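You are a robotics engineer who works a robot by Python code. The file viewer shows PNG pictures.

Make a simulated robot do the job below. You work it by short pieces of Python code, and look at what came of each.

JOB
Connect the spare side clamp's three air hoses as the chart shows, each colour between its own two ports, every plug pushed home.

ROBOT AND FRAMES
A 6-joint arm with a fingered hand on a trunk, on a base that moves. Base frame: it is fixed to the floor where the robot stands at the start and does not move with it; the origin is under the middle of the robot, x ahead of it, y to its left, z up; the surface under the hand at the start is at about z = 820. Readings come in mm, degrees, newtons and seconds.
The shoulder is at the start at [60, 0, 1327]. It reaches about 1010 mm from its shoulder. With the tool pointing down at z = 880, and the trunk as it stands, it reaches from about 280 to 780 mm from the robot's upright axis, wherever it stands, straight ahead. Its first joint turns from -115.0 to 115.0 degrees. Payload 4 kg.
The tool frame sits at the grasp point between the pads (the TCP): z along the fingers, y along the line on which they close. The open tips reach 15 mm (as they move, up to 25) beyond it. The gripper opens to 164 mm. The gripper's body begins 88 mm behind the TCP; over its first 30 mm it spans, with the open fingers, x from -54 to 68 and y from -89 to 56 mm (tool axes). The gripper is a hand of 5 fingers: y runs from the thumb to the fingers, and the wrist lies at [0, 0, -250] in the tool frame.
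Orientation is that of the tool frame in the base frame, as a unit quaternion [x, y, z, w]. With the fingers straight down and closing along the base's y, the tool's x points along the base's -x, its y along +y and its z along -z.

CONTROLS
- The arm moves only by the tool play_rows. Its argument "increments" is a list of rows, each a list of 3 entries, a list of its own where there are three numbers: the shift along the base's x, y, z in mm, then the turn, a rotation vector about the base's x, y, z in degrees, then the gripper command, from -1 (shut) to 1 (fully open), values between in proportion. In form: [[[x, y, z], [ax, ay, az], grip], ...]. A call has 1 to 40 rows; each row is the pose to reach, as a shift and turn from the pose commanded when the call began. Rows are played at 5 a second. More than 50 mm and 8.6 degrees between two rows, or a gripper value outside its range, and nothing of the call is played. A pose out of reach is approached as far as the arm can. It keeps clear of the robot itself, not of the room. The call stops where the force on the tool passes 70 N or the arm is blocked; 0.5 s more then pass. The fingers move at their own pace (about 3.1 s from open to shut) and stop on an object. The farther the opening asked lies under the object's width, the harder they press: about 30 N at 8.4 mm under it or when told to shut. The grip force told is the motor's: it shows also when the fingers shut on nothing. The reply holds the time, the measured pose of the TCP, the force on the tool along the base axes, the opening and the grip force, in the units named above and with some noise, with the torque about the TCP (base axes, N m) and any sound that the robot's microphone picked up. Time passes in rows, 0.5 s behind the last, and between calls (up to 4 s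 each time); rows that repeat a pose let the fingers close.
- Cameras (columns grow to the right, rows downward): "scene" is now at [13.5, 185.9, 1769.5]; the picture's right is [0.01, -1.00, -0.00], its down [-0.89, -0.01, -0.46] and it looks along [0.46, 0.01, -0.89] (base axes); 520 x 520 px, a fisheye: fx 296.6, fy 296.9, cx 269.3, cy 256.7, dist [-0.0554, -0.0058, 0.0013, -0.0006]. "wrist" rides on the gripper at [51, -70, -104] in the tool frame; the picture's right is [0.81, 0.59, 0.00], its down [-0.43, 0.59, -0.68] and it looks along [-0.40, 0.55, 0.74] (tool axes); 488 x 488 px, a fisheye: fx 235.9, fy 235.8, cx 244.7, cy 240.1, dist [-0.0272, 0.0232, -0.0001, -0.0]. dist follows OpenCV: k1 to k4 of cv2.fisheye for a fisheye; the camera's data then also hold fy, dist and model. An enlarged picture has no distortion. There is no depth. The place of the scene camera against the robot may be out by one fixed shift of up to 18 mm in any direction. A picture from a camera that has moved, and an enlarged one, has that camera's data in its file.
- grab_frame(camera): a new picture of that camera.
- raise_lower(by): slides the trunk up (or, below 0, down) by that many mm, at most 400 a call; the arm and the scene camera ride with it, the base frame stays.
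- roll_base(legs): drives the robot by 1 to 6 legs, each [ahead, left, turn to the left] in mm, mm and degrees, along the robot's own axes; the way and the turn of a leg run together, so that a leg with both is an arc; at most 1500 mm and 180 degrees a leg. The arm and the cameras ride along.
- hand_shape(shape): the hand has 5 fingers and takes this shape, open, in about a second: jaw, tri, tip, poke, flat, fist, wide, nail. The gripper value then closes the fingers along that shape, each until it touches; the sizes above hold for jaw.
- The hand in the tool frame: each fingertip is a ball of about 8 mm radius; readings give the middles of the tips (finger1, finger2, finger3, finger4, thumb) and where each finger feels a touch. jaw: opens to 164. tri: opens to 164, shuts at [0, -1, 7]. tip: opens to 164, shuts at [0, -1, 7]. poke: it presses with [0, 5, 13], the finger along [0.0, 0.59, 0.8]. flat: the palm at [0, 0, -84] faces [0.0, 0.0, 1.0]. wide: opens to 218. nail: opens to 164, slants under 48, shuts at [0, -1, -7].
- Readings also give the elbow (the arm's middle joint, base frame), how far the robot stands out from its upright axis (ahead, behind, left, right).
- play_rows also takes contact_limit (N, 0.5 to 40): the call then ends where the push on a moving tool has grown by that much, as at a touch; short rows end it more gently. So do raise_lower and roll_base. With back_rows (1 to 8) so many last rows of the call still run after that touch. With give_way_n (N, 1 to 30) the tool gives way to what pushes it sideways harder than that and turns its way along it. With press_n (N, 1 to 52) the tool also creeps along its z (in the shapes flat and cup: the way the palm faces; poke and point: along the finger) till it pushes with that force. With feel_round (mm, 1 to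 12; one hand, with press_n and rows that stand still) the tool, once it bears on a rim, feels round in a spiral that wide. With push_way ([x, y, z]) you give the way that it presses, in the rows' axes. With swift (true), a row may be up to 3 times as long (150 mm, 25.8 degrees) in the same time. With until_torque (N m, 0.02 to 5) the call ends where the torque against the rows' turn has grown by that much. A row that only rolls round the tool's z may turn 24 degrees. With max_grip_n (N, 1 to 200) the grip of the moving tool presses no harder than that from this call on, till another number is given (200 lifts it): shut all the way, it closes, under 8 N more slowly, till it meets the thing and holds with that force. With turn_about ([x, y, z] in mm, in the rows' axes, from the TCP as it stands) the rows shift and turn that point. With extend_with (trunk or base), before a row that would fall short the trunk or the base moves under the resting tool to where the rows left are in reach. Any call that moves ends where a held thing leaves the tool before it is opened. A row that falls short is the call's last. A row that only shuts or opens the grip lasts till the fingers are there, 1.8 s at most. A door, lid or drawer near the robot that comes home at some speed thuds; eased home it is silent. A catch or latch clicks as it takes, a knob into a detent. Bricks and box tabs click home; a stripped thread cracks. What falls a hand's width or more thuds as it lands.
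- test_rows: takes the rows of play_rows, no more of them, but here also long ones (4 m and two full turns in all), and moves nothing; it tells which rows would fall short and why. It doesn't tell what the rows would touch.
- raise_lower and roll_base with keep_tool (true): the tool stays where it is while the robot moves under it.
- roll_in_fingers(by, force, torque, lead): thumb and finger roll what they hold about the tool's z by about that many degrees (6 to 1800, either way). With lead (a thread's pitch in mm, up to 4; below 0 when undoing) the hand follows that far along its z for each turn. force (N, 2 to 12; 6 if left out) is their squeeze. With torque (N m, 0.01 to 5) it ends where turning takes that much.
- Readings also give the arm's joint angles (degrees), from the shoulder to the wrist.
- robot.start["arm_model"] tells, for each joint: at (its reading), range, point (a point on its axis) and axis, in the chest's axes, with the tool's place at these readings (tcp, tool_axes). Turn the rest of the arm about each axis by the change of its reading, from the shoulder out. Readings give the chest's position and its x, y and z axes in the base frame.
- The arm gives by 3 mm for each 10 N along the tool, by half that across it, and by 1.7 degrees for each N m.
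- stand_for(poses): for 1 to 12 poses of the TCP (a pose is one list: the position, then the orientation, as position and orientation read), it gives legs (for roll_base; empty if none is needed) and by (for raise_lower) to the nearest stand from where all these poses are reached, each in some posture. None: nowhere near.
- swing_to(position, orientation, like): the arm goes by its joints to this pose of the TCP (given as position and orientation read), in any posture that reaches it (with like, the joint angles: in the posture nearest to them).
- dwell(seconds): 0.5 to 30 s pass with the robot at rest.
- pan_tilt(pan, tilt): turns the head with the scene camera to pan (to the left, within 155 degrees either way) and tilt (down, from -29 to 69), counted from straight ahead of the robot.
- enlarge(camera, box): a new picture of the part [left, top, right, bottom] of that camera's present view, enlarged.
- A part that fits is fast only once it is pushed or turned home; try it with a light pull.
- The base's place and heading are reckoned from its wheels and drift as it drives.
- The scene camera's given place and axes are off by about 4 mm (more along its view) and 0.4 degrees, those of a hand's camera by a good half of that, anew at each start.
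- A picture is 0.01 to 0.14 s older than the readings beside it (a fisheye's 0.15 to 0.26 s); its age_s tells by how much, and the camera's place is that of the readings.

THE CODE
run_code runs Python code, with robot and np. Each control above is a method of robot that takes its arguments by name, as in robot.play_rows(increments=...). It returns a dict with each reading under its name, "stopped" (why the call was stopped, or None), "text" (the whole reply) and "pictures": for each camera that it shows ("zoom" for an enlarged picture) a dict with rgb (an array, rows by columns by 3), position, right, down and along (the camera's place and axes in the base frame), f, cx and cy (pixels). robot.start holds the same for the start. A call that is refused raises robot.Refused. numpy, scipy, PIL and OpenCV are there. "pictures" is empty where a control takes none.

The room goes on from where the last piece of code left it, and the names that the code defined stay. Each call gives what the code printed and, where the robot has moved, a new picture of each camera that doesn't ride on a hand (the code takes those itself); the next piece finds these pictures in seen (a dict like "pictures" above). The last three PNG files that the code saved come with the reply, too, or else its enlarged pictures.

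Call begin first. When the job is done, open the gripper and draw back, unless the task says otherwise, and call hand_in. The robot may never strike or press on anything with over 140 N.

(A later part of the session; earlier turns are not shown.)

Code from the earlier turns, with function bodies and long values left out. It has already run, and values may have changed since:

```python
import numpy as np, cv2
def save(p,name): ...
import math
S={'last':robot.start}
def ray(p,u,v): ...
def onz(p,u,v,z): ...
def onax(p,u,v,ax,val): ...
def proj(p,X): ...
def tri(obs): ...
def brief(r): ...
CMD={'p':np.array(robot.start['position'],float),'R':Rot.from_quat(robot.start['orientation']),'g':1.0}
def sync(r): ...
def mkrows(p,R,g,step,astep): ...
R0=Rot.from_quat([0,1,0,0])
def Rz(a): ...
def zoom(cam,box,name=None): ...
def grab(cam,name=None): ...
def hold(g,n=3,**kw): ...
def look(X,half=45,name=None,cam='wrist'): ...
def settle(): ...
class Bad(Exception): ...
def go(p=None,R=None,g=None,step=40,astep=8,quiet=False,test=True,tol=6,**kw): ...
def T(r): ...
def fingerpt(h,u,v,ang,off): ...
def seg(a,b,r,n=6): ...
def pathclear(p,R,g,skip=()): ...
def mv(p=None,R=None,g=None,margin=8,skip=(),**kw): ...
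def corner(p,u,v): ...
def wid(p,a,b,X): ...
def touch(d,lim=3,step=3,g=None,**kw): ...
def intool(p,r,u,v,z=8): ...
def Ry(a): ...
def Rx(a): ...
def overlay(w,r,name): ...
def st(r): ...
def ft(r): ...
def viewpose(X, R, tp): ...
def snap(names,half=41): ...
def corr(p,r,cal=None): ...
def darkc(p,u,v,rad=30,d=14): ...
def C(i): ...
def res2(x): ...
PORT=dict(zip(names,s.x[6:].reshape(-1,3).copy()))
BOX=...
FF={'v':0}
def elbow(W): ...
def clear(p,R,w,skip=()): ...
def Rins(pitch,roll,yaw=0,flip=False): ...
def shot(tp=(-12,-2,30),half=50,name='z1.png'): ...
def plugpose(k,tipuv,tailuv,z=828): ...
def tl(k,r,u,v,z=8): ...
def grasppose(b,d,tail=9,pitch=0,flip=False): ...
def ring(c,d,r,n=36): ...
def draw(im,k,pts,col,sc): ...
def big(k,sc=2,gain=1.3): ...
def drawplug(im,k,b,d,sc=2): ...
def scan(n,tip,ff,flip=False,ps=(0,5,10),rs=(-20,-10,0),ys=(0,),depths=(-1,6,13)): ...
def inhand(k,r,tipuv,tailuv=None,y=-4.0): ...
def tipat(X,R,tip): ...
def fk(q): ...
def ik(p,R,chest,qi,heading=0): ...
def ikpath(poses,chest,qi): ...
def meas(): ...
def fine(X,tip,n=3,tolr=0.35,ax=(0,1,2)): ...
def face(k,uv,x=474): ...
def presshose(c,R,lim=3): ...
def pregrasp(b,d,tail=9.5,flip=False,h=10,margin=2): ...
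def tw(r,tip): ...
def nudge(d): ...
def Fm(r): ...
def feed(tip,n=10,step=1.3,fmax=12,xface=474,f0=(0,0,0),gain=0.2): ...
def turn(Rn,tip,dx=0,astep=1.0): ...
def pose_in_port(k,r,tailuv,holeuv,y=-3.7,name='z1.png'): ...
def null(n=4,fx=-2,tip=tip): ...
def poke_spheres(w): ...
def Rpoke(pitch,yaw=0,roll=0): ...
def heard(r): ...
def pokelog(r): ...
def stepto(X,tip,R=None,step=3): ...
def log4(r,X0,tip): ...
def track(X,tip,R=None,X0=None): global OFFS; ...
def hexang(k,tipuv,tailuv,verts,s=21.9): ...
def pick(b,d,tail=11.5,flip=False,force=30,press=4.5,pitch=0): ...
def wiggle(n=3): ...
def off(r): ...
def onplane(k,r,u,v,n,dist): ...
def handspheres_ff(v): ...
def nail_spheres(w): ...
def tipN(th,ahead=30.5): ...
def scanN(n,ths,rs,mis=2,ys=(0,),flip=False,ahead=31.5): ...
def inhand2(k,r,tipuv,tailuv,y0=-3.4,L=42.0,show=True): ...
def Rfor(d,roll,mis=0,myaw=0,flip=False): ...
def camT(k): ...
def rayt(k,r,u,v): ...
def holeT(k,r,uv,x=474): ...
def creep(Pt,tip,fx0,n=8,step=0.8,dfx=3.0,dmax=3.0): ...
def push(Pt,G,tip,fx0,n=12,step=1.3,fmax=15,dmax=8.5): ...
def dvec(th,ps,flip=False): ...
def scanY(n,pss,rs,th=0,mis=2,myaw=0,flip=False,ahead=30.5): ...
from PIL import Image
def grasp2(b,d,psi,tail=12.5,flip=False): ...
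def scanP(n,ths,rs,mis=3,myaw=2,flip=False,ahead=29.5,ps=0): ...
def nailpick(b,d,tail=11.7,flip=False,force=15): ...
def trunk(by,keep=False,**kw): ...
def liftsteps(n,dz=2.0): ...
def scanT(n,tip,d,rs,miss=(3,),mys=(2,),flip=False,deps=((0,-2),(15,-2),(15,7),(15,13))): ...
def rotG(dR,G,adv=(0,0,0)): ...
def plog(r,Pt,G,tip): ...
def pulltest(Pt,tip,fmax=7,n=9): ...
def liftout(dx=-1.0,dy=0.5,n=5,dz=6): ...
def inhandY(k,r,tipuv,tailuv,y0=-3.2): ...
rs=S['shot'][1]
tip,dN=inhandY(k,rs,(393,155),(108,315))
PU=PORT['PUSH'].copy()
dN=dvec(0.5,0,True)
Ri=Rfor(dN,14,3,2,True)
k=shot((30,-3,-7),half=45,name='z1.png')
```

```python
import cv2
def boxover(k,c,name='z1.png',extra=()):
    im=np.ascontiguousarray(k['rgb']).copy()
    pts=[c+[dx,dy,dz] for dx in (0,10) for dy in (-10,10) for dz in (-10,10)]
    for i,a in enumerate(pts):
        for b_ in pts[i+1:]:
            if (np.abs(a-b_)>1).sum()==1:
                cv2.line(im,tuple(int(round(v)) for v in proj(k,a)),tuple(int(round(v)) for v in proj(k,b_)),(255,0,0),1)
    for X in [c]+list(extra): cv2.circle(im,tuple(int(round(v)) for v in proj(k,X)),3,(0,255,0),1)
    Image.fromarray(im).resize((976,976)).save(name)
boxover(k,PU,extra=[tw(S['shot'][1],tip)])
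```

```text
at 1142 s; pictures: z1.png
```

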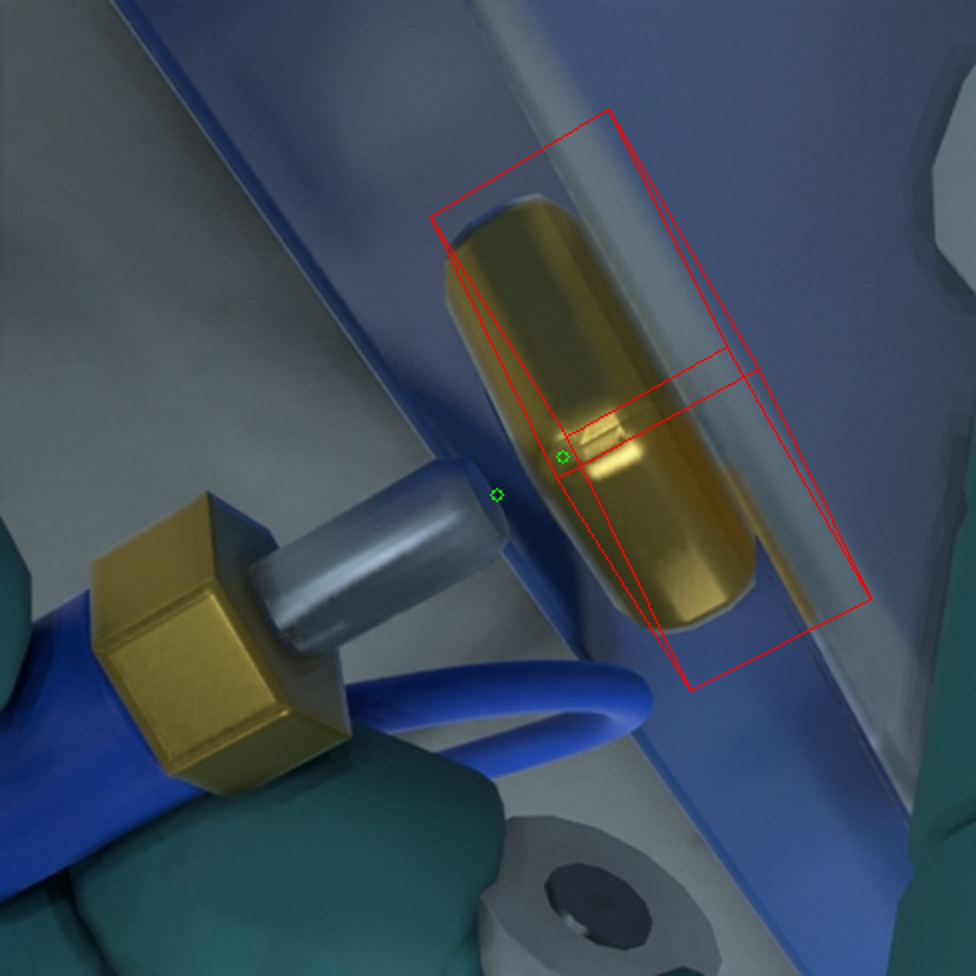

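```python
Pt=PU+[-1,0.7,-0.7]
r=track(Pt+[-2.2,0,0],tip,Ri,Pt)
creep(Pt,tip,0.0,n=9,step=0.8,dfx=3.0,dmax=3.5)
k=shot((30,-3,-7),half=45,name='z1.png')
```

```text
[-1.23  0.    0.84] F [-0.19  1.28  0.29] T [0.02, -0.02, 0.07] f4 [-91.8, -30.2, 3.7] None w 11.0 14.7
[-3.03 -0.3  -0.26] F [0.45 1.18 0.55] T [-0.01, -0.05, 0.05] f4 [-91.8, -30.2, 3.7] None w 11.0 14.8
[-0.64 -0.45 -1.15] F [-0.35  0.85  0.2 ] T [0.01, -0.06, 0.11] f4 [-91.8, -30.2, 3.7] None w 11.0 14.9
[-0.14 -0.53 -0.36] F [ 0.44  0.65 -0.55] T [-0.02, 0.04, 0.04] f4 [-91.8, -30.2, 3.7] None w 11.0 15.3
[2.16 0.37 1.24] F [-0.44  1.24 -0.03] T [-0.02, -0.03, 0.06] f4 [-91.8, -30.2, 3.7] None w 11.0 15.3
[2.46 1.07 0.14] F [-0.77  0.67  0.01] T [-0.06, -0.01, 0.1] f4 [-91.8, -30.2, 3.7] None w 11.0 15.4
[ 3.16 -0.53 -0.86] F [-0.51  1.27  0.72] T [-0.02, -0.01, 0.09] f4 [-91.8, -30.2, 3.7] None w 11.0 15.3
[ 4.17  2.   -0.16] F [-1.47  0.49  0.31] T [0.01, -0.03, 0.07] f4 [-91.8, -30.2, 3.7] None w 11.0 14.4
at 1149 s; pictures: scene, z1.png
```

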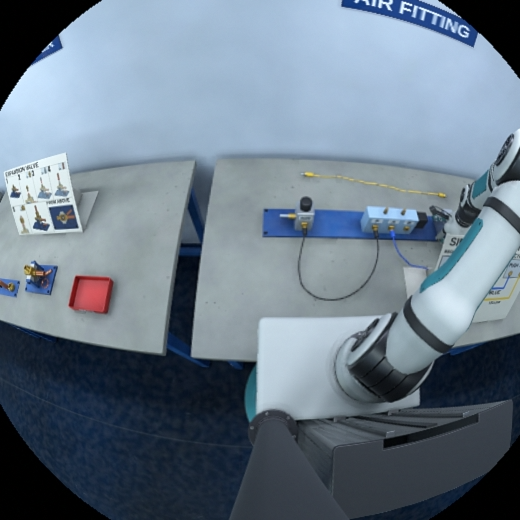

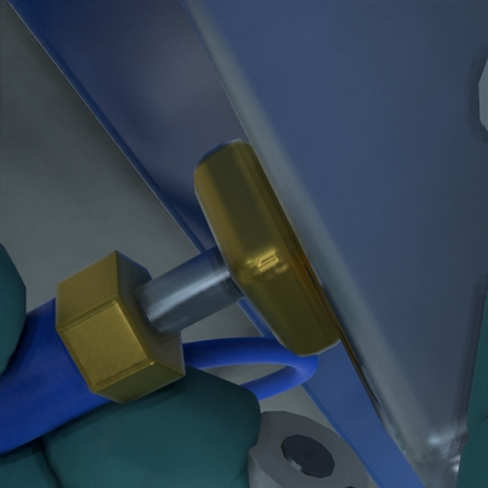

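```python
G=tip-32.9*dN
r=hold(-1,2,max_grip_n=28); FF['v']=28
r=push(Pt,G,tip,0,n=4,step=1.3,fmax=8,dmax=7)
r=rotG(Ry(-2),G); plog(r,Pt,G,tip)
r=push(Pt,G,tip,0,n=10,step=1.3,fmax=22,dmax=16)
k=shot((30,-3,-7),half=45,name='z1.png'); st(S['last'])
```

```text
depth 3.9 G [-0.56 -0.68] F [-2.93  0.8  -0.97] T [-0.02, 0.01, 0.12] w 10.1 27.9 touch [3.5, 5.7, -6.9] [-4.8, 7.1, -7.3] [0.1, -7.6, -8.2] []
depth 4.2 G [-0.96 -0.98] F [-3.91  1.89 -0.36] T [-0.02, -0.01, 0.17] w 10.1 28.6 touch [4.2, 6.0, -6.6] [-5.3, 6.1, -6.8] [0.3, -7.8, -7.8] []
depth 5.6 G [-1.45 -1.19] F [-4.2   1.23 -1.42] T [-0.02, -0.02, 0.08] w 10.1 27.9 touch [4.1, 6.1, -7.4] [-4.9, 7.3, -6.5] [0.0, -8.4, -7.2] []
depth 6.9 G [-0.44 -0.69] F [-3.42  0.32 -1.13] T [-0.03, 0.01, 0.03] w 10.0 28.5 touch [4.3, 6.0, -6.6] [-4.6, 7.1, -6.6] [0.5, -8.4, -7.7] []
depth 6.8 G [-0.36  1.5 ] F [-2.72  0.24 -2.56] T [-0.02, 0.01, 0.06] w 10.0 touch [3.3, 6.4, -5.2] [-5.3, 7.1, -6.4] [-0.3, -8.3, -7.4] []
depth 8.1 G [ 0.54 -0.7 ] F [-4.42  0.57 -1.42] T [-0.01, 0.03, 0.04] w 10.0 28.2 touch [3.9, 5.9, -6.1] [-5.7, 7.1, -7.4] [0.1, -8.0, -8.2] []
depth 8.4 G [ 0.74 -0.7 ] F [-6.43  0.82 -1.43] T [0.01, 0.01, 0.03] w 10.0 28.2 touch [3.1, 5.6, -6.1] [-5.1, 7.0, -7.5] [0.2, -7.9, -9.0] []
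depth 7.8 G [-0.07 -0.19] F [-8.77  1.42 -1.6 ] T [0.0, 0.02, 0.09] w 10.0 28.2 touch [2.7, 5.7, -6.3] [-6.2, 5.8, -7.3] [0.0, -8.2, -7.8] []
depth 8.1 G [-0.17 -0.19] F [-11.1    2.51  -1.64] T [-0.03, 0.01, 0.1] w 10.0 27.6 touch [3.3, 5.8, -6.3] [-5.7, 6.3, -7.4] [0.1, -7.9, -7.5] []
depth 10.2 G [-0.17  0.21] F [-11.67   2.26  -2.11] T [0.0, 0.05, 0.06] w 9.9 28.0 touch [3.7, 5.9, -5.9] [-6.1, 6.3, -7.4] [0.3, -7.8, -8.3] []
depth 10.6 G [0.   0.03] F [-13.38   2.56  -1.77] T [-0.01, -0.01, 0.05] w 9.9 27.9 touch [2.6, 6.5, -6.4] [-5.5, 6.5, -7.2] [1.0, -8.6, -8.4] []
depth 11.1 G [-0.4  -0.97] F [-14.76   3.34  -1.31] T [-0.03, -0.04, 0.12] w 10.0 28.1 touch [2.3, 5.2, -5.5] [-5.8, 5.8, -6.9] [0.4, -8.7, -7.9] []
depth 12.3 G [1.32 1.32] F [-14.23   2.72  -1.12] T [-0.03, -0.17, -0.05] w 9.9 28.4 touch [1.7, 6.2, -6.3] [-5.0, 5.6, -6.5] [-0.1, -7.6, -8.6] []
depth 12.6 G [1.23 1.1 ] F [-15.99   3.7    1.09] T [-0.07, -0.25, -0.07] w 9.9 27.8 touch [1.9, 5.6, -6.1] [-6.2, 5.7, -7.0] [0.2, -7.5, -7.8] []
depth 14.3 G [-0.06  0.59] F [-18.66   4.46   2.61] T [-0.13, -0.39, -0.07] w 9.9 28.2 touch [2.3, 5.7, -5.8] [-6.2, 6.2, -6.9] [0.2, -7.8, -7.7] []
time: 1160.2 | position: [455.2, -395.5, 863.2] | orientation: [0.991, 0.013, 0.051, 0.12] | force: [-19.2, 3.9, 1.8] | mean force: [-18.57, 4.25, 3.42] | torque: [-0.17, -0.44, -0.12] | gripper_width: 9.7 | finger_force: 28.4 | shape: nail | fingertips: [[94.5, -30.9, 3.0], [4.0, 10.1, -8.4], [-8.2, 10.1, -7.8], [-91.8, -30.2, 3.7], [0.4, -12.6, -8.2]] | touch: [-, [2.6, 6.0, -6.0], [-5.9, 5.5, -6.7], -, [0.4, -7.8, -8.3]] |
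at 1160 s; pictures: scene, z1.png
```

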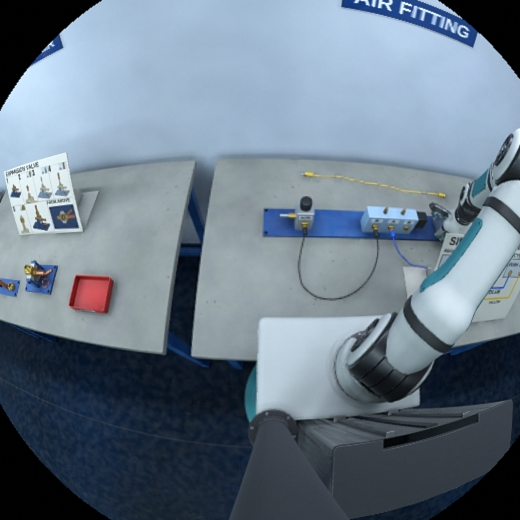

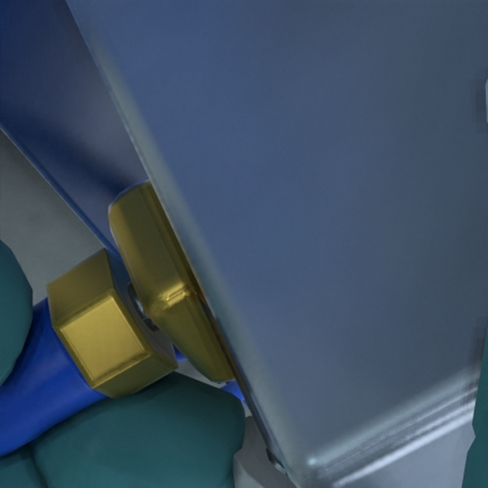

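```python
r=rotG(Ry(-2),G); plog(r,Pt,G,tip)
if not heard(r): r=push(Pt,G,tip,0,n=6,step=1.2,fmax=27,dmax=18)
k=shot((30,-3,-7),half=45,name='z1.png'); st(S['last'])
```

```text
depth 15.1 G [ 0.42 -1.11] F [-15.48   3.99   0.44] T [-0.03, -0.14, -0.01] w 9.8 touch [2.3, 6.8, -6.1] [-6.2, 6.3, -6.7] [-0.3, -8.1, -7.9] []
depth 15.4 G [ 0.52 -1.01] F [-17.41   4.27  -0.63] T [-0.07, -0.26, -0.06] w 9.7 28.4 touch [2.5, 6.4, -5.6] [-5.4, 5.9, -6.6] [-0.2, -7.4, -8.5] []
depth 15.6 G [ 0.33 -0.62] F [-20.04   4.93  -2.45] T [-0.04, -0.27, -0.08] w 9.7 28.0 touch [2.4, 6.4, -6.1] [-6.1, 6.5, -7.2] [0.2, -8.6, -7.5] []
depth 15.2 G [0.73 0.28] F [-23.25   5.22  -1.41] T [-0.03, -0.41, -0.1] w 9.5 27.7 touch [1.1, 6.0, -6.2] [-7.9, 6.1, -7.2] [-0.4, -9.3, -8.1] []
depth 15.3 G [0.73 0.28] F [-24.53   4.96  -1.1 ] T [-0.06, -0.47, -0.14] w 9.5 28.3 touch [1.1, 6.2, -6.0] [-7.4, 5.8, -7.2] [-0.1, -8.5, -7.9] []
depth 16.4 G [0.22 0.19] F [-27.32   6.7    0.61] T [-0.07, -0.5, -0.15] w 9.8 28.0 touch [-0.1, 6.3, -6.6] [-7.3, 6.4, -7.0] [0.9, -8.3, -8.1] []
time: 1164.9 | position: [457.4, -395.2, 862.8] | orientation: [0.991, 0.009, 0.067, 0.119] | force: [-27.4, 6.9, 1.1] | mean force: [-27.48, 6.46, 0.85] | torque: [-0.07, -0.54, -0.15] | gripper_width: 9.8 | finger_force: 28.1 | shape: nail | fingertips: [[94.5, -30.9, 3.0], [2.3, 10.4, -9.3], [-9.2, 9.4, -7.5], [-91.8, -30.2, 3.7], [0.4, -12.6, -8.2]] | touch: [[83.1, -18.9, -12.8], [0.2, 5.6, -5.4], [-6.5, 6.1, -7.5], -, [-0.4, -9.9, -7.3]] |
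at 1165 s; pictures: scene, z1.png
```

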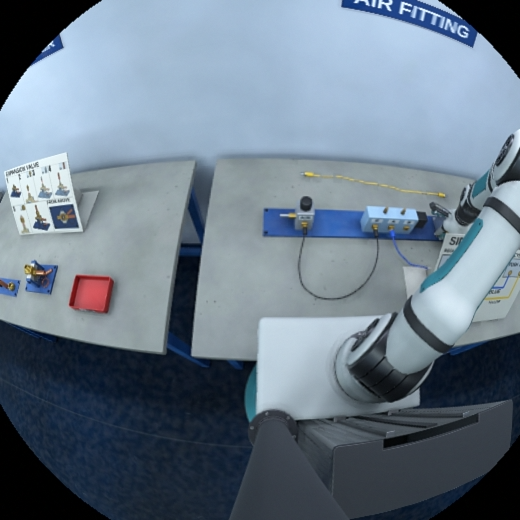

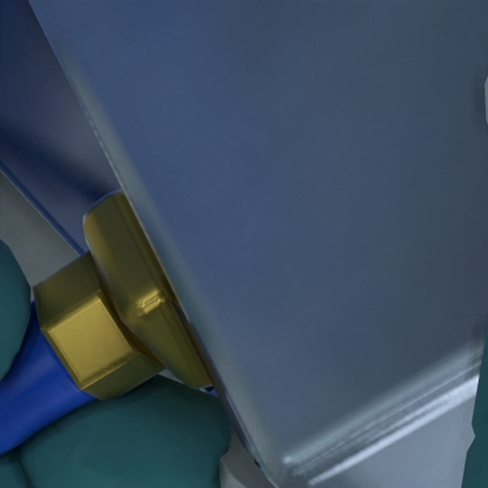

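```python
print(S['last']['text'])
z=look(Pt+[0,0,0],half=20,name='z1.png')
```

```text
time: 1164.9
position: [457.4, -395.2, 862.8]
orientation: [0.991, 0.009, 0.067, 0.119]
force: [-27.4, 6.9, 1.1]
mean force: [-27.48, 6.46, 0.85]
torque: [-0.07, -0.54, -0.15]
gripper_width: 9.8
finger_force: 28.1
shape: nail
fingertips: [[94.5, -30.9, 3.0], [2.3, 10.4, -9.3], [-9.2, 9.4, -7.5], [-91.8, -30.2, 3.7], [0.4, -12.6, -8.2]]
touch: [[83.1, -18.9, -12.8], [0.2, 5.6, -5.4], [-6.5, 6.1, -7.5], -, [-0.4, -9.9, -7.3]]
joint angles: [42.7, 33.5, 0.0, 110.3, -13.1, 21.7, 57.9]
elbow: [227.5, -152.4, 1404.2]
trunk travel left (down, up): [-661.0, 329.0]
robot x, y, heading: [-7.6, -2.2, -0.1]
stands out: [565.0, 308.0, 308.0, 448.0]
chest position: [-1.9, 0.1, 1133.6]
chest axes: [[1.0, 0.0009, 0.0018], [-0.0009, 1.0, -0.0003], [-0.0018, 0.0003, 1.0]]
head pan, tilt: [0.8, 62.8]
stops so far: 1, the hardest at 75 N
at 1165 s; pictures: z1.png
```

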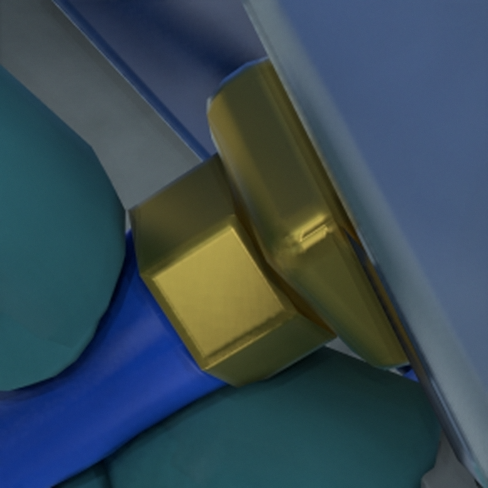

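```python
def settle():
    r=robot.dwell(seconds=0.5); S['last']=r
    if heard(r): print('while settling',heard(r))
    return r
pulltest(Pt,tip,fmax=10,n=12)
r=settle(); z=look(Pt+[0,0,0],half=20,name='z1.png'); st(r)
```

```text
null [457.1, -395.2, 863.2] [-19.77   5.92  -1.88] [-0.04, -0.3, -0.12] 9.8
null [456.4, -395.3, 863.3] [-13.27   2.63  -1.23] [-0.02, -0.19, -0.09] 9.8
null [456.0, -395.3, 863.2] [-6.92  2.1   0.1 ] [-0.06, -0.05, -0.07] 9.9
null [456.5, -394.4, 863.6] [-1.4   1.49 -0.2 ] [-0.03, -0.04, -0.09] 9.9
pull [15.38  2.37  4.81] [-0.54  1.71 -0.17] 9.9 []
pull [15.1   2.16  4.84] [ 1.47  1.42 -0.94] 9.8 []
pull [13.79  1.62  4.63] [ 5.08  0.74 -2.51] 9.8 []
pull [13.49  1.44  4.62] [ 7.44  0.45 -2.33] 9.7 []
pull [14.89  1.34  5.22] [ 9.79  1.12 -2.06] 9.7 []
pull [12.57  0.66  5.97] [11.3   1.03 -2.63] 9.7 []
time: 1172.4 | position: [453.5, -396.2, 864.8] | orientation: [0.99, 0.014, 0.065, 0.125] | force: [10.7, 2.3, -2.4] | mean force: [10.89, 1.43, -2.76] | torque: [-0.04, 0.19, -0.01] | gripper_width: 9.7 | finger_force: 28.2 | shape: nail | fingertips: [[94.5, -30.9, 3.0], [4.9, 10.4, -8.1], [-7.1, 9.9, -7.7], [-91.8, -30.2, 3.7], [0.4, -12.6, -8.2]] | touch: [-, [3.0, 5.2, -3.7], [-4.4, 6.6, -6.5], -, [-0.1, -8.2, -8.0]] |
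at 1172 s; pictures: scene, z1.png
```

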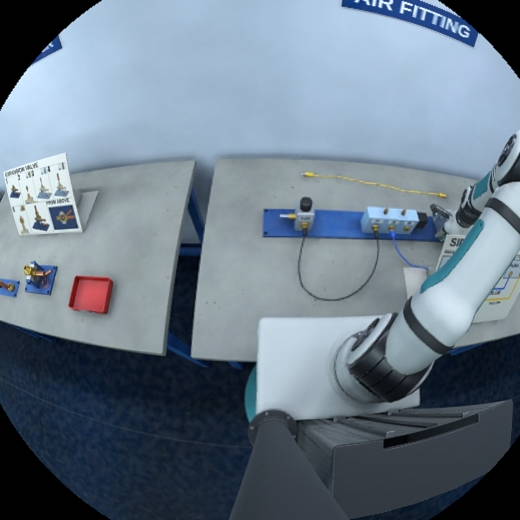

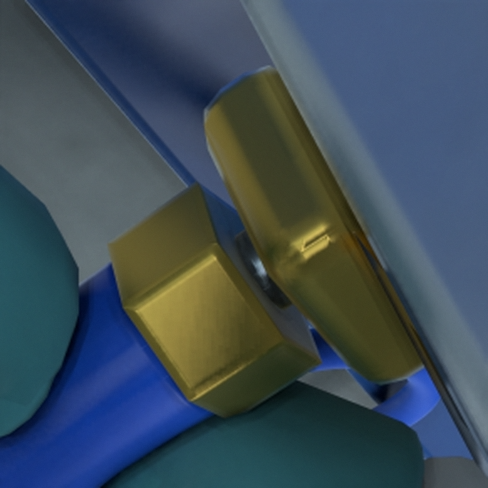

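```python
ims=[]
for i in range(6):
    r=nudge([-1.2,0,0]); print('pull',(tw(r,tip)-Pt),Fm(r),r['gripper_width'],heard(r))
    if i%2==1 or Fm(r)[0]>18:
        z=look(Pt+[0,0,0],half=20); ims.append(z['rgb'])
    if Fm(r)[0]>18 or tw(r,tip)[0]-Pt[0]<8: break
Image.fromarray(np.hstack(ims)).save('z1.png')
```

```text
pull [10.57  1.94  4.69] [10.51  0.37 -2.73] 9.7 []
pull [10.17  1.64  4.69] [10.81  0.8  -2.17] 9.7 []
pull [4.11 1.03 4.66] [ 3.53 -0.01 -1.75] 9.7 ['heard: pop']
at 1175 s; pictures: scene, z1.png
```

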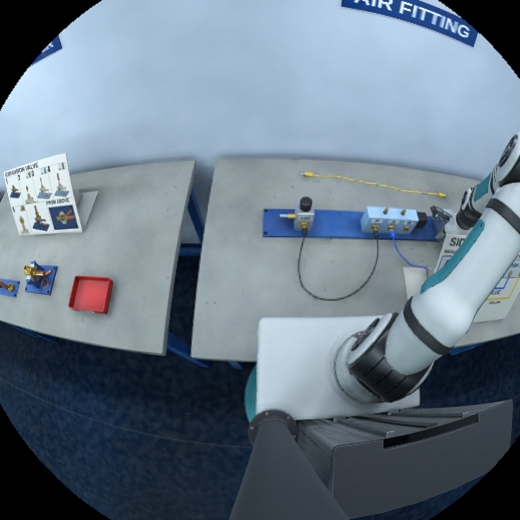

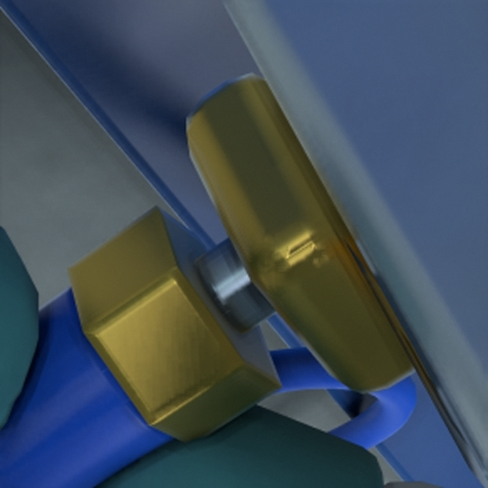

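```python
ims=[]
r=push(Pt,G,tip,0,n=9,step=1.5,fmax=12,dmax=17)
for i in range(8):
    z=look(Pt+[0,0,0],half=20); ims.append(np.array(Image.fromarray(z['rgb']).resize((300,300))))
    if heard(r) or Fm(r)[0]<-26: break
    r=push(Pt,G,tip,0,n=1,step=1.1,fmax=27,dmax=19)
r=settle(); plog(r,Pt,G,tip); z=look(Pt+[0,0,0],half=20); ims.append(np.array(Image.fromarray(z['rgb']).resize((300,300))))
while len(ims)%3: ims.append(ims[-1]*0)
Image.fromarray(np.vstack([np.hstack(ims[i:i+3]) for i in range(0,len(ims),3)])).save('z1.png')
```

```text
depth 4.3 G [0.75 0.66] F [-3.19 -0.88 -1.76] T [0.0, 0.02, -0.04] w 9.7 28.5 touch [2.4, 5.8, -6.5] [-5.0, 6.9, -8.0] [0.3, -8.3, -7.8] []
depth 6.8 G [-0.45 -0.64] F [-5.36 -0.21 -0.79] T [-0.01, 0.0, 0.0] w 9.7 28.3 touch [3.1, 6.6, -6.5] [-5.8, 6.3, -6.2] [-0.7, -7.2, -7.5] []
depth 8.4 G [-0.85  0.06] F [-4.64 -0.35 -1.19] T [0.02, 0.01, 0.02] w 9.7 27.9 touch [2.2, 6.3, -5.9] [-6.3, 5.1, -6.9] [0.8, -8.0, -8.2] []
depth 9.1 G [-0.45  0.66] F [-6.2  -0.32 -0.96] T [0.01, 0.0, 0.01] w 9.7 28.2 touch [1.8, 6.0, -5.5] [-5.3, 6.1, -6.9] [0.4, -8.0, -8.1] []
depth 9.3 G [-0.05  0.56] F [-7.52 -0.28 -0.52] T [-0.03, -0.01, 0.01] w 9.7 27.8 touch [0.9, 5.6, -5.8] [-5.0, 6.0, -6.7] [-0.3, -8.2, -7.4] []
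depth 11.1 G [ 1.44 -0.73] F [-11.21  -1.37  -0.23] T [-0.04, -0.03, 0.01] w 9.5 28.0 touch [2.1, 5.6, -6.5] [-5.6, 5.7, -6.9] [0.8, -8.3, -8.0] []
depth 11.1 G [0.74 0.87] F [-12.36   0.88  -0.29] T [0.0, -0.06, 0.07] w 9.5 28.0 touch [1.1, 6.7, -5.2] [-6.8, 5.6, -7.5] [0.3, -8.0, -7.9] []
depth 11.4 G [ 2.04 -0.33] F [-13.52   1.73   1.5 ] T [-0.02, -0.05, 0.09] w 9.9 27.8 touch [1.5, 6.4, -7.0] [-7.6, 5.9, -7.1] [-0.1, -7.9, -8.1] []
depth 11.5 G [ 1.64 -0.33] F [-14.2    2.89   1.42] T [-0.01, -0.08, 0.08] w 9.9 27.8 touch [1.5, 5.6, -7.5] [-6.0, 6.2, -6.6] [0.3, -8.2, -8.5] []
depth 11.7 G [ 1.52 -0.32] F [-16.02   3.48   1.08] T [0.0, -0.06, 0.09] w 10.0 28.1 touch [0.3, 6.1, -6.6] [-7.3, 6.1, -6.8] [-0.3, -9.1, -8.2] []
depth 12.2 G [ 0.42 -0.42] F [-17.98   5.19   1.11] T [-0.04, -0.08, 0.11] w 10.1 27.2 touch [1.4, 6.1, -6.8] [-7.4, 6.4, -7.6] [-0.7, -8.7, -8.4] []
depth 12.5 G [ 0.42 -0.42] F [-19.93   5.29   1.65] T [-0.02, -0.08, 0.17] w 10.2 28.4 touch [1.3, 6.0, -6.1] [-6.8, 6.3, -7.3] [0.3, -9.3, -8.2] []
depth 12.3 G [-0.39  0.49] F [-21.52   6.77   0.53] T [-0.05, -0.1, 0.18] w 10.2 28.0 touch [0.9, 6.4, -6.9] [-7.7, 5.9, -7.3] [0.2, -9.7, -7.6] []
depth 12.8 G [-0.49  0.29] F [-24.22   7.58   2.37] T [-0.03, -0.09, 0.18] w 10.2 28.3 touch [1.9, 5.9, -6.9] [-7.6, 6.1, -6.9] [-0.3, -9.2, -8.4] []
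depth 15.1 G [-0.17  0.28] F [-21.82   5.26   1.51] T [-0.09, -0.38, -0.08] w 10.1 27.5 touch [0.1, 6.4, -6.2] [-7.1, 5.6, -7.0] [-0.3, -8.9, -8.4] ['heard: snap']
depth 15.3 G [-0.16  0.27] F [-19.97   6.12   0.86] T [-0.08, -0.39, -0.08] w 10.1 touch [1.3, 6.4, -6.5] [-7.1, 6.4, -6.8] [-0.4, -9.5, -7.6] []
at 1186 s; pictures: scene, z1.png
```

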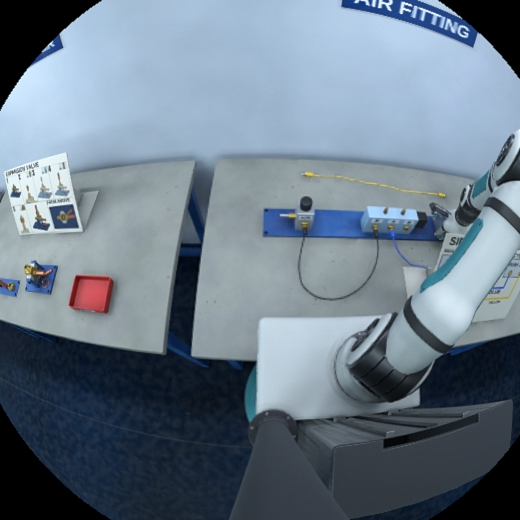

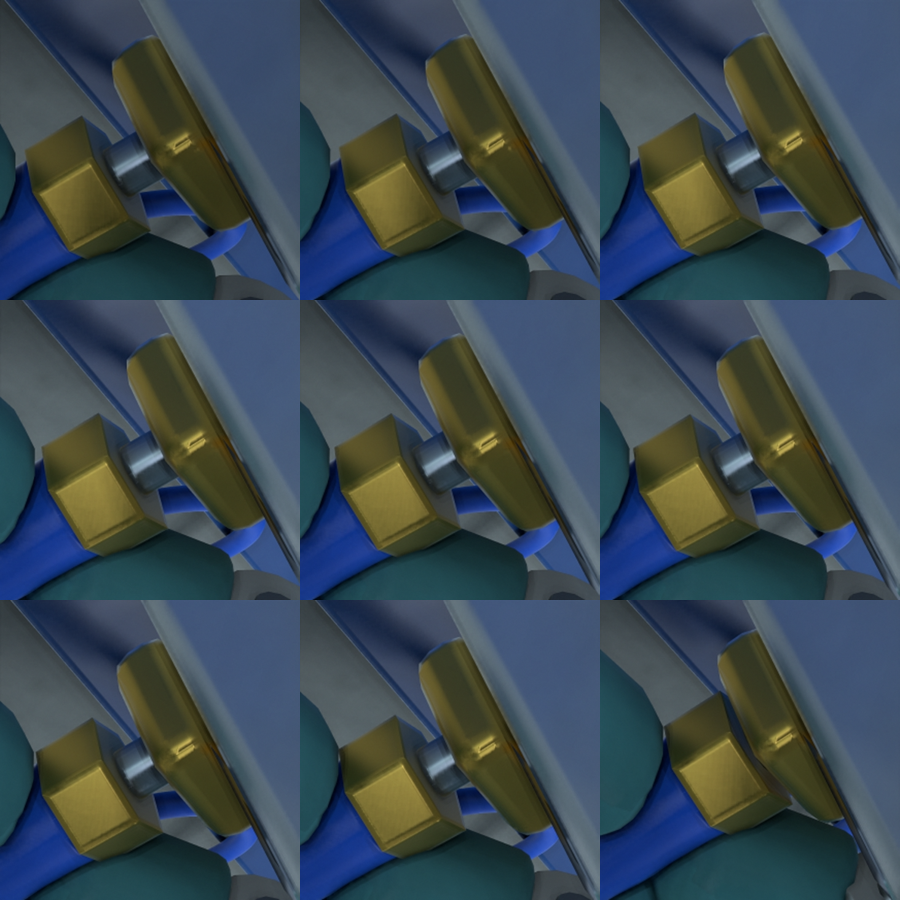

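```python
r=push(Pt,G,tip,0,n=3,step=1.1,fmax=26,dmax=19)
z1=look(Pt,half=20)
null(n=4,fx=-4)
r=hold(-0.75,7); FF['v']=0; st(r); print(heard(r))
z2=look(Pt,half=20); Image.fromarray(np.hstack([z1['rgb'],z2['rgb']])).save('z1.png')
```

```text
depth 15.5 G [-0.06  0.17] F [-21.04   6.09   1.43] T [-0.1, -0.46, -0.1] w 10.1 28.1 touch [0.6, 6.0, -6.2] [-7.3, 6.1, -7.0] [-0.4, -9.0, -8.0] []
depth 16.5 G [ 0.75 -0.34] F [-23.51   3.91   3.27] T [-0.09, -0.54, -0.19] w 10.1 28.2 touch [-1.1, 7.6, -6.4] [-7.5, 6.3, -6.8] [0.1, -9.1, -8.2] []
depth 16.7 G [ 0.64 -0.13] F [-25.31   5.01   1.97] T [-0.03, -0.55, -0.17] w 10.1 28.2 touch [-1.0, 6.1, -6.4] [-6.6, 6.2, -7.2] [0.0, -9.5, -7.9] []
null [457.5, -394.7, 862.6] [-20.36   3.66   1.18] [0.0, -0.46, -0.22] 10.1
null [457.3, -394.6, 862.7] [-15.99   2.42   0.77] [0.0, -0.33, -0.15] 10.0
null [457.1, -395.0, 864.2] [-9.21 -0.11 -1.12] [-0.02, -0.18, -0.12] 9.9
null [456.8, -395.2, 864.1] [-3.87  2.23 -0.02] [-0.04, -0.09, -0.04] 9.9
time: 1193.5 | position: [452.7, -395.2, 863.4] | orientation: [0.99, 0.006, 0.068, 0.122] | force: [-10.2, 1.1, 1.1] | mean force: [-6.3, 1.62, 0.47] | torque: [-0.09, -0.41, -0.32] | gripper_width: 20.7 | finger_force: 0.1 | shape: nail | fingertips: [[113.2, -36.2, -10.9], [10.9, 15.0, -7.0], [-10.9, 15.6, -8.7], [-112.7, -37.2, -11.0], [0.0, -17.9, -7.9]] | touch: [-, [37.3, 40.9, -25.3], -, -, -] | 
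[]
at 1194 s; pictures: scene, z1.png
```

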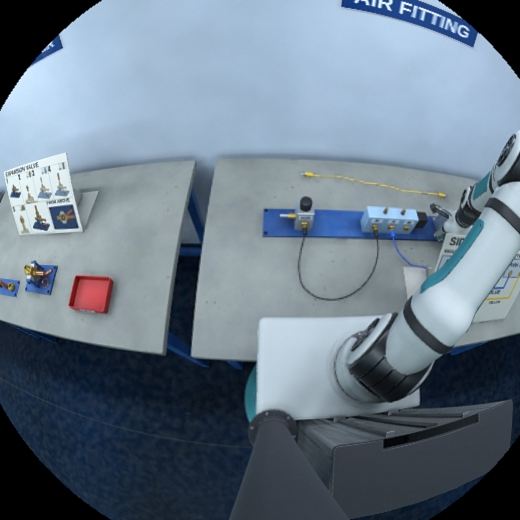

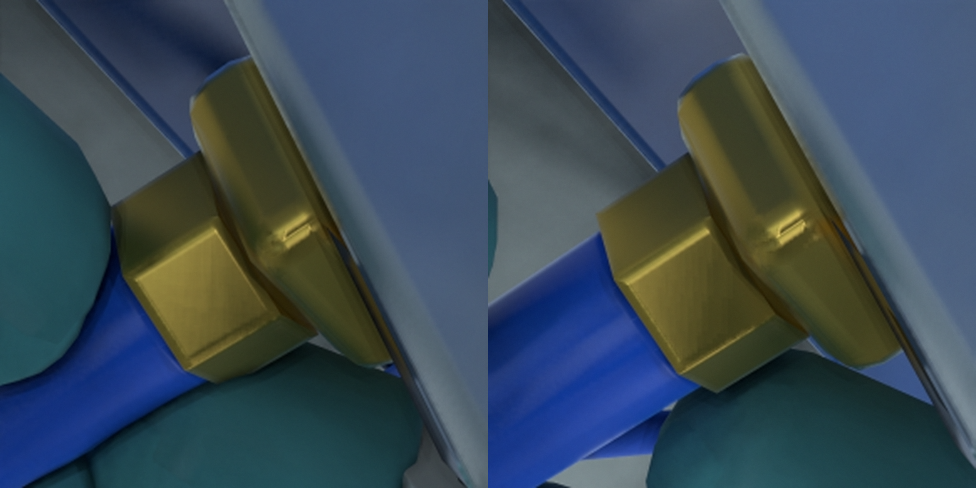

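```python
r=nudge([-3,0,0.5]); print(r['position'],Fm(r),r.get('touch'),heard(r))
r=nudge([-3,0,1]); print(r['position'],Fm(r),r.get('touch'),heard(r))
liftout(dx=-1,dy=0.3,n=4,dz=6)
BOX['plugPUSH']=[444,474,-399.5,-383.5,861,878]
r=mv(CMD['p']+[5,6,50],step=12,margin=-1); 
z=look(Pt+[-8,0,0],half=25,name='z1.png')
r=mv(CMD['p']+[25,10,80],step=15)
p=grab('wrist'); Image.fromarray(p['rgb']).resize((732,732)).save('z2.png')
```

```text
[451.5, -396.6, 863.7] [-7.71  1.28 -0.31] [None, [39.0, 40.3, -25.4], None, None, None] []
[450.0, -396.4, 864.1] [-4.44  0.29 -0.03] [None, [39.3, 39.7, -24.2], None, None, None] []
[451.5, -394.0, 870.9] [0.12 0.15 0.63] None
[449.4, -396.0, 877.5] [-0.18 -0.02 -0.26] None
[451.3, -396.0, 884.2] [0.09 0.42 0.6 ] None
[450.4, -396.6, 889.4] [-0.21  0.27  0.53] None
clr (9.9, 'cap1', 'f2', np.float64(0.17)) t 1199.6 pos [457.5, -386.9, 938.0] q [0.99, 0.014, 0.067, 0.123] F [0.0, 0.8, 0.4] T [0.0, 0.01, -0.02] w 20.8 ff 0.1 stopped: None
clr (39.2, 'cap1', 'th', np.float64(0.1)) t 1201.1 pos [482.2, -377.5, 1019.1] q [0.99, 0.014, 0.067, 0.123] F [0.3, 0.2, 0.3] T [0.0, -0.01, -0.01] w 20.8 ff 0.0 stopped: None
at 1201 s; pictures: scene, z1.png, z2.png
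```

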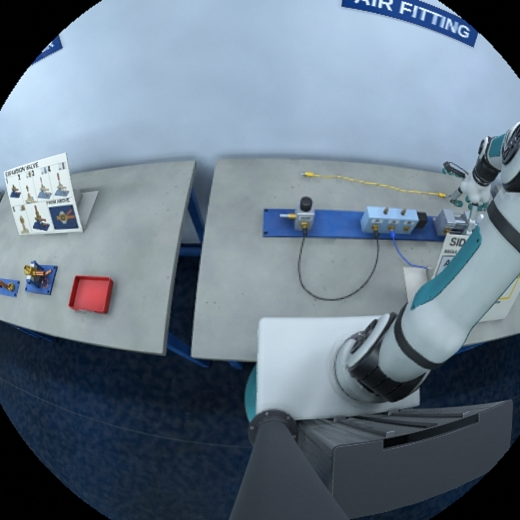

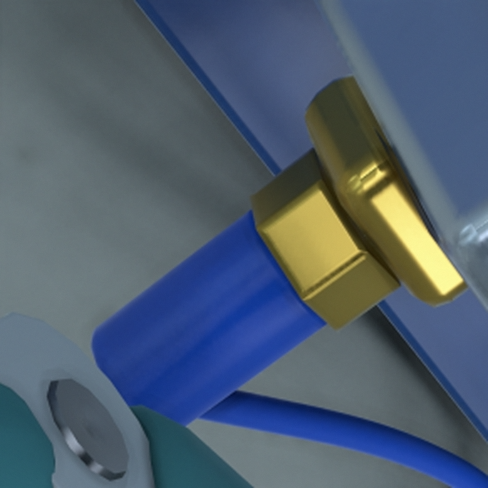

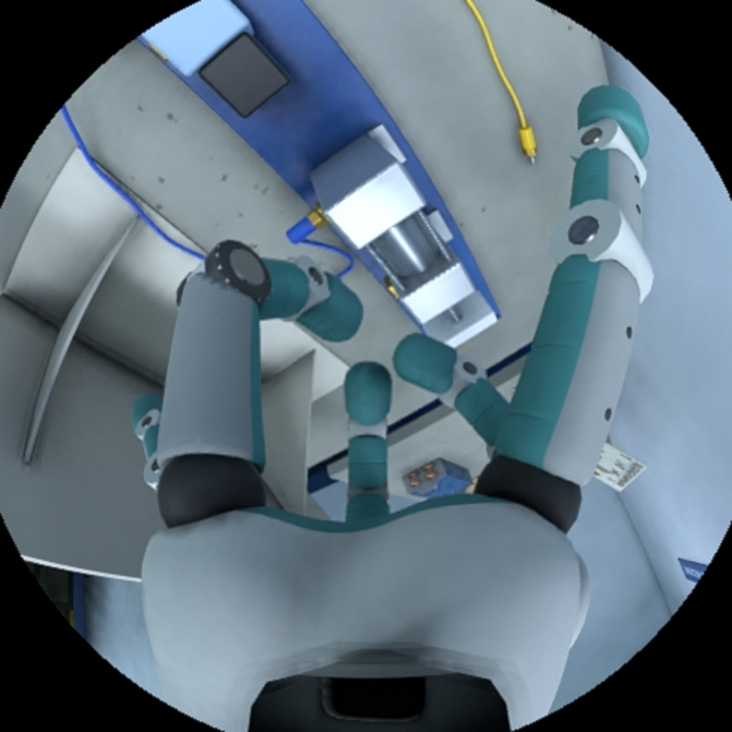

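```python
Rf=Rz(-180)*R0
r=mv([500,-300,1060],Rf,step=20,astep=4); r=mv([480,-150,1030],step=25)
ims=[]
for n in ('A','P','AIR'):
    r=mv([421,PORT[n][1]+15,975],step=20); r=settle()
    z=look(PORT[n]+[-6,0,0],half=20); ims.append(z['rgb']); print(n,z['position'])
Image.fromarray(np.hstack(ims)).save('z1.png')
```

```text
clr (57.6, 'chart', 'f4', np.float64(1.0)) t 1202.5 pos [497.6, -297.6, 1059.7] q [1.0, 0.004, -0.001, 0.003] F [0.3, 0.2, -0.4] T [-0.02, -0.01, 0.01] w 20.8 ff 0.0 stopped: None
clr (55.3, 'chart', 'f4', np.float64(0.37)) t 1204.5 pos [482.2, -147.9, 1030.3] q [1.0, 0.004, -0.001, 0.003] F [-0.1, 0.6, -0.6] T [0.0, -0.01, -0.01] w 20.8 ff 0.1 stopped: None
clr (50.0, 'm1', 'f1', np.float64(1.0)) t 1206.1 pos [422.4, -155.2, 974.7] q [1.0, 0.004, 0.0, 0.002] F [0.8, 0.7, -0.2] T [0.03, -0.03, 0.0] w 20.8 ff 0.1 stopped: None
A [ 472.4  -83.3 1079.7]
clr (53.3, 'm1', 'f1', np.float64(0.17)) t 1208.1 pos [422.1, -100.0, 974.3] q [1.0, 0.004, -0.001, 0.002] F [0.5, 0.0, -0.8] T [-0.01, -0.01, 0.05] w 20.8 ff 0.1 stopped: None
P [ 473.   -29.  1080.2]
clr (35.6, 'knob0', 'f1', np.float64(0.73)) t 1211.3 pos [420.2, 116.4, 972.9] q [1.0, 0.005, -0.001, 0.003] F [-0.2, 0.4, -0.2] T [0.04, 0.01, 0.03] w 20.8 ff 0.0 stopped: None
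AIR [ 470.6  187.6 1078.4]
at 1212 s; pictures: scene, z1.png
```

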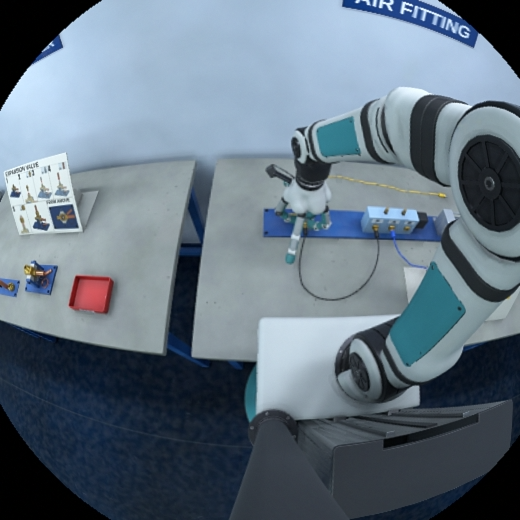

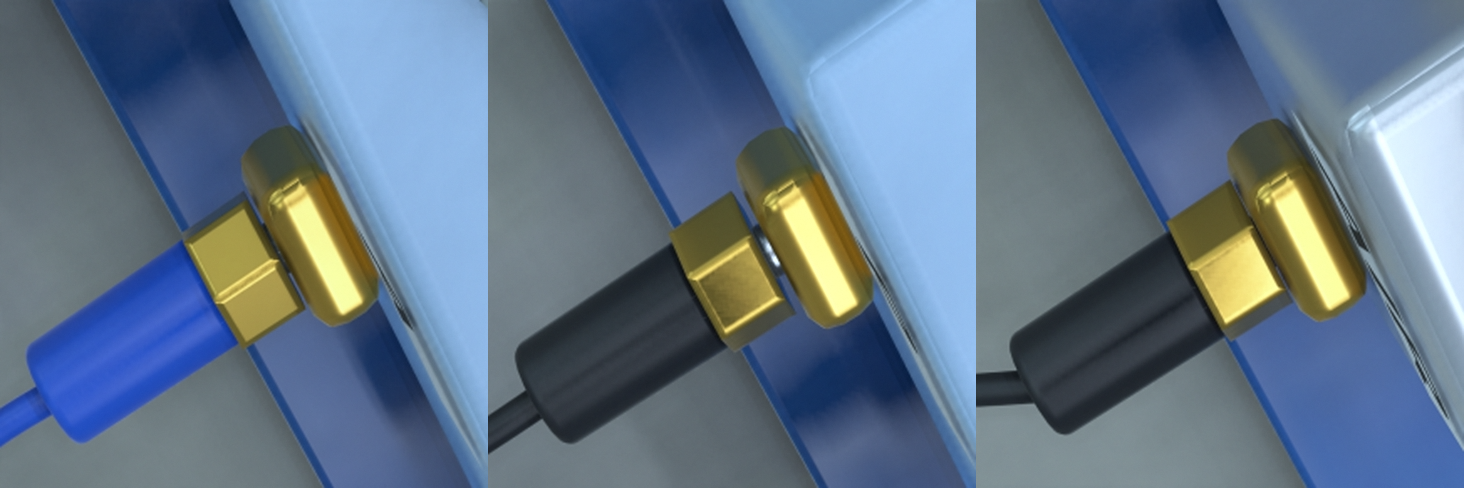

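```python
r=mv([520,100,1040],g=-0.62,step=25)
for a in (-100,-20,55):
    r=mv(None,Rz(a)*R0,astep=8,quiet=True); print(r['joint angles'])
r=mv([690,60,980],Rz(83)*R0,step=25); print(r['joint angles'])
r=settle(); z=look(np.array([712,70,828.]),half=55,name='z1.png'); k=corr(z,r)
```

```text
clr (54.7, 'knob2', 'f1', np.float64(0.07)) t 1213.2 pos [520.5, 100.5, 1038.8] q [1.0, 0.004, -0.002, 0.002] F [0.2, 0.3, -0.3] T [0.0, 0.01, 0.01] w 30.6 ff 0.0 stopped: None
[-12.1, 11.1, 0.0, 111.0, 0.0, 57.9, 21.9]
[-12.2, 11.0, 0.0, 111.2, 0.0, 57.6, -58.5]
[-12.2, 11.0, 0.0, 111.1, -0.2, 57.9, -133.0]
clr (36.3, 'wall', 'cam', np.float64(1.0)) t 1223.8 pos [689.5, 62.2, 976.0] q [-0.664, 0.747, -0.001, -0.001] F [-1.1, -0.3, -0.2] T [0.01, 0.02, -0.03] w 30.6 ff 0.0 stopped: None
[-5.5, 39.3, 0.0, 78.3, -0.1, 62.3, -167.6]
at 1224 s; pictures: scene, z1.png
```

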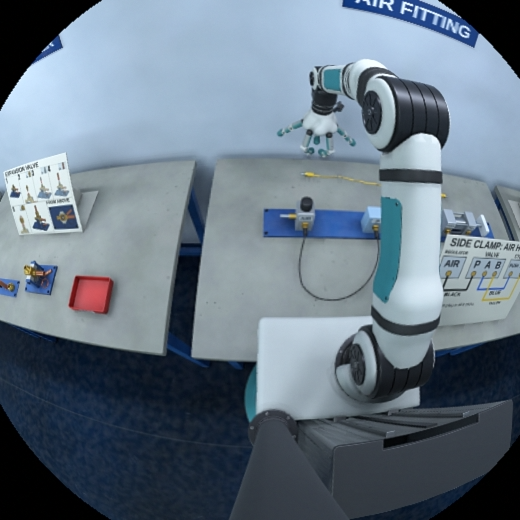

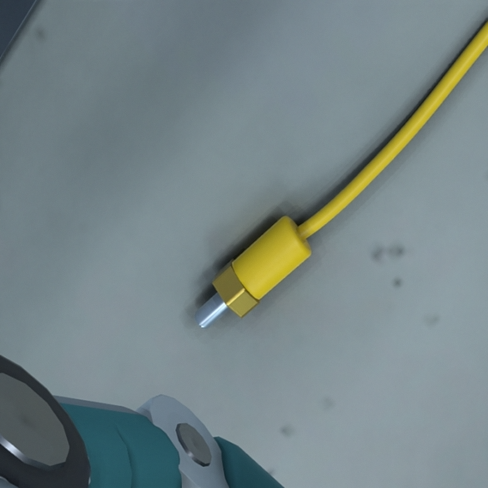

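```python
b,d=plugpose(k,(201,323),(299,233))
pg,Rg=grasp2(b,d,0,tail=11.5); print(pg)
for h in (22,0): print(clear(pg+[0,0,h],Rg,31,('table',))[:3])
r=S['last']; print(ikpath([(pg+[0,0,h],Rg) for h in (80,0)],r['chest position'],r['joint angles']))
for dy in (0,-2,-4):
    print(dy,robot.test_rows(increments=mkrows(pg+[0,0,60],Rz(dy)*Rg,-0.62,40,8))['text'][:200])
```

```text
tip [720.03  93.07 828.  ] tail [717.38  50.82 828.  ] len 42.3 dir 86.4
[715.1   62.48 819.5 ]
[(7.5, 'wall', 'cam'), (99.1, 'plate', 'f2'), (127.1, 'reg', 'f3')]
[(7.5, 'wall', 'cam'), (90.8, 'plate', 'f2'), (127.1, 'reg', 'f3')]
[(array([  -5.,   50.,    0.,   72.,    0.,   58., -171.]), 1, np.float64(0.0)), (array([  -5.,   57.,    0.,   72.,    0.,   51., -171.]), 1, np.float64(0.0))]
0 every row is in reach
fingertips at the last pose, as now bent (base frame): [[745.0, -51.0, 890.0], [695.0, 51.0, 886.0], [697.0, 79.0, 886.0], [757.0, 175.0, 890.0], [738.0, 63.0, 887.0]]
-2 every row is in reach
fingertips at the last pose, as now bent (base frame): [[741.0, -52.0, 890.0], [695.0, 52.0, 886.0], [697.0, 80.0, 886.0], [761.0, 173.0, 890.0], [738.0, 62.0, 887.0]]
-4 every row is in reach
fingertips at the last pose, as now bent (base frame): [[737.0, -53.0, 890.0], [694.0, 53.0, 886.0], [698.0, 80.0, 886.0], [765.0, 172.0, 890.0], [738.0, 61.0, 887.0]]
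at 1224 s; pictures: scene
```

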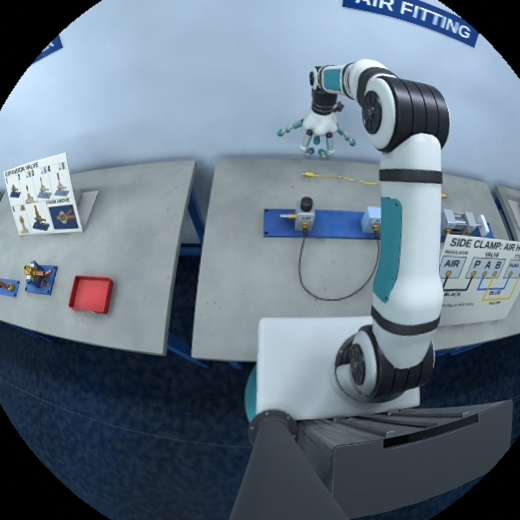

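```python
r=hold(-0.62,2,max_grip_n=5)
r=mv([700,62,890],Rg,step=15)
r=touch([pg[0]-700,pg[1]-62,-20],lim=3,step=3)
if r['stopped']: raise Bad('touch')
r=mv([pg[0],pg[1],842],Rg,step=10,skip=('table',),margin=5); print(r['joint angles'])
k=shot((-10,-3,14),half=50)
```

```text
clr (22.6, 'wall', 'cam', np.float64(1.0)) t 1226.6 pos [700.4, 63.0, 888.6] q [-0.687, 0.727, -0.003, -0.001] F [0.7, 0.6, 0.2] T [-0.02, -0.02, -0.01] w 30.6 ff 0.1 stopped: None
t 1228.9 pos [715.7, 63.5, 869.2] q [-0.687, 0.727, -0.003, -0.001] F [-0.3, 0.1, -0.6] T [0.02, 0.01, 0.01] w 30.6 ff 0.0 stopped: None
clr (7.5, 'wall', 'cam', np.float64(0.33)) t 1229.9 pos [712.9, 64.6, 841.5] q [-0.687, 0.727, -0.003, -0.001] F [-0.5, -0.6, 0.9] T [-0.02, -0.02, -0.01] w 30.6 ff 0.0 stopped: None
[-5.4, 54.3, 0.0, 73.1, -0.1, 52.5, -171.2]
at 1230 s; pictures: scene, z1.png
```

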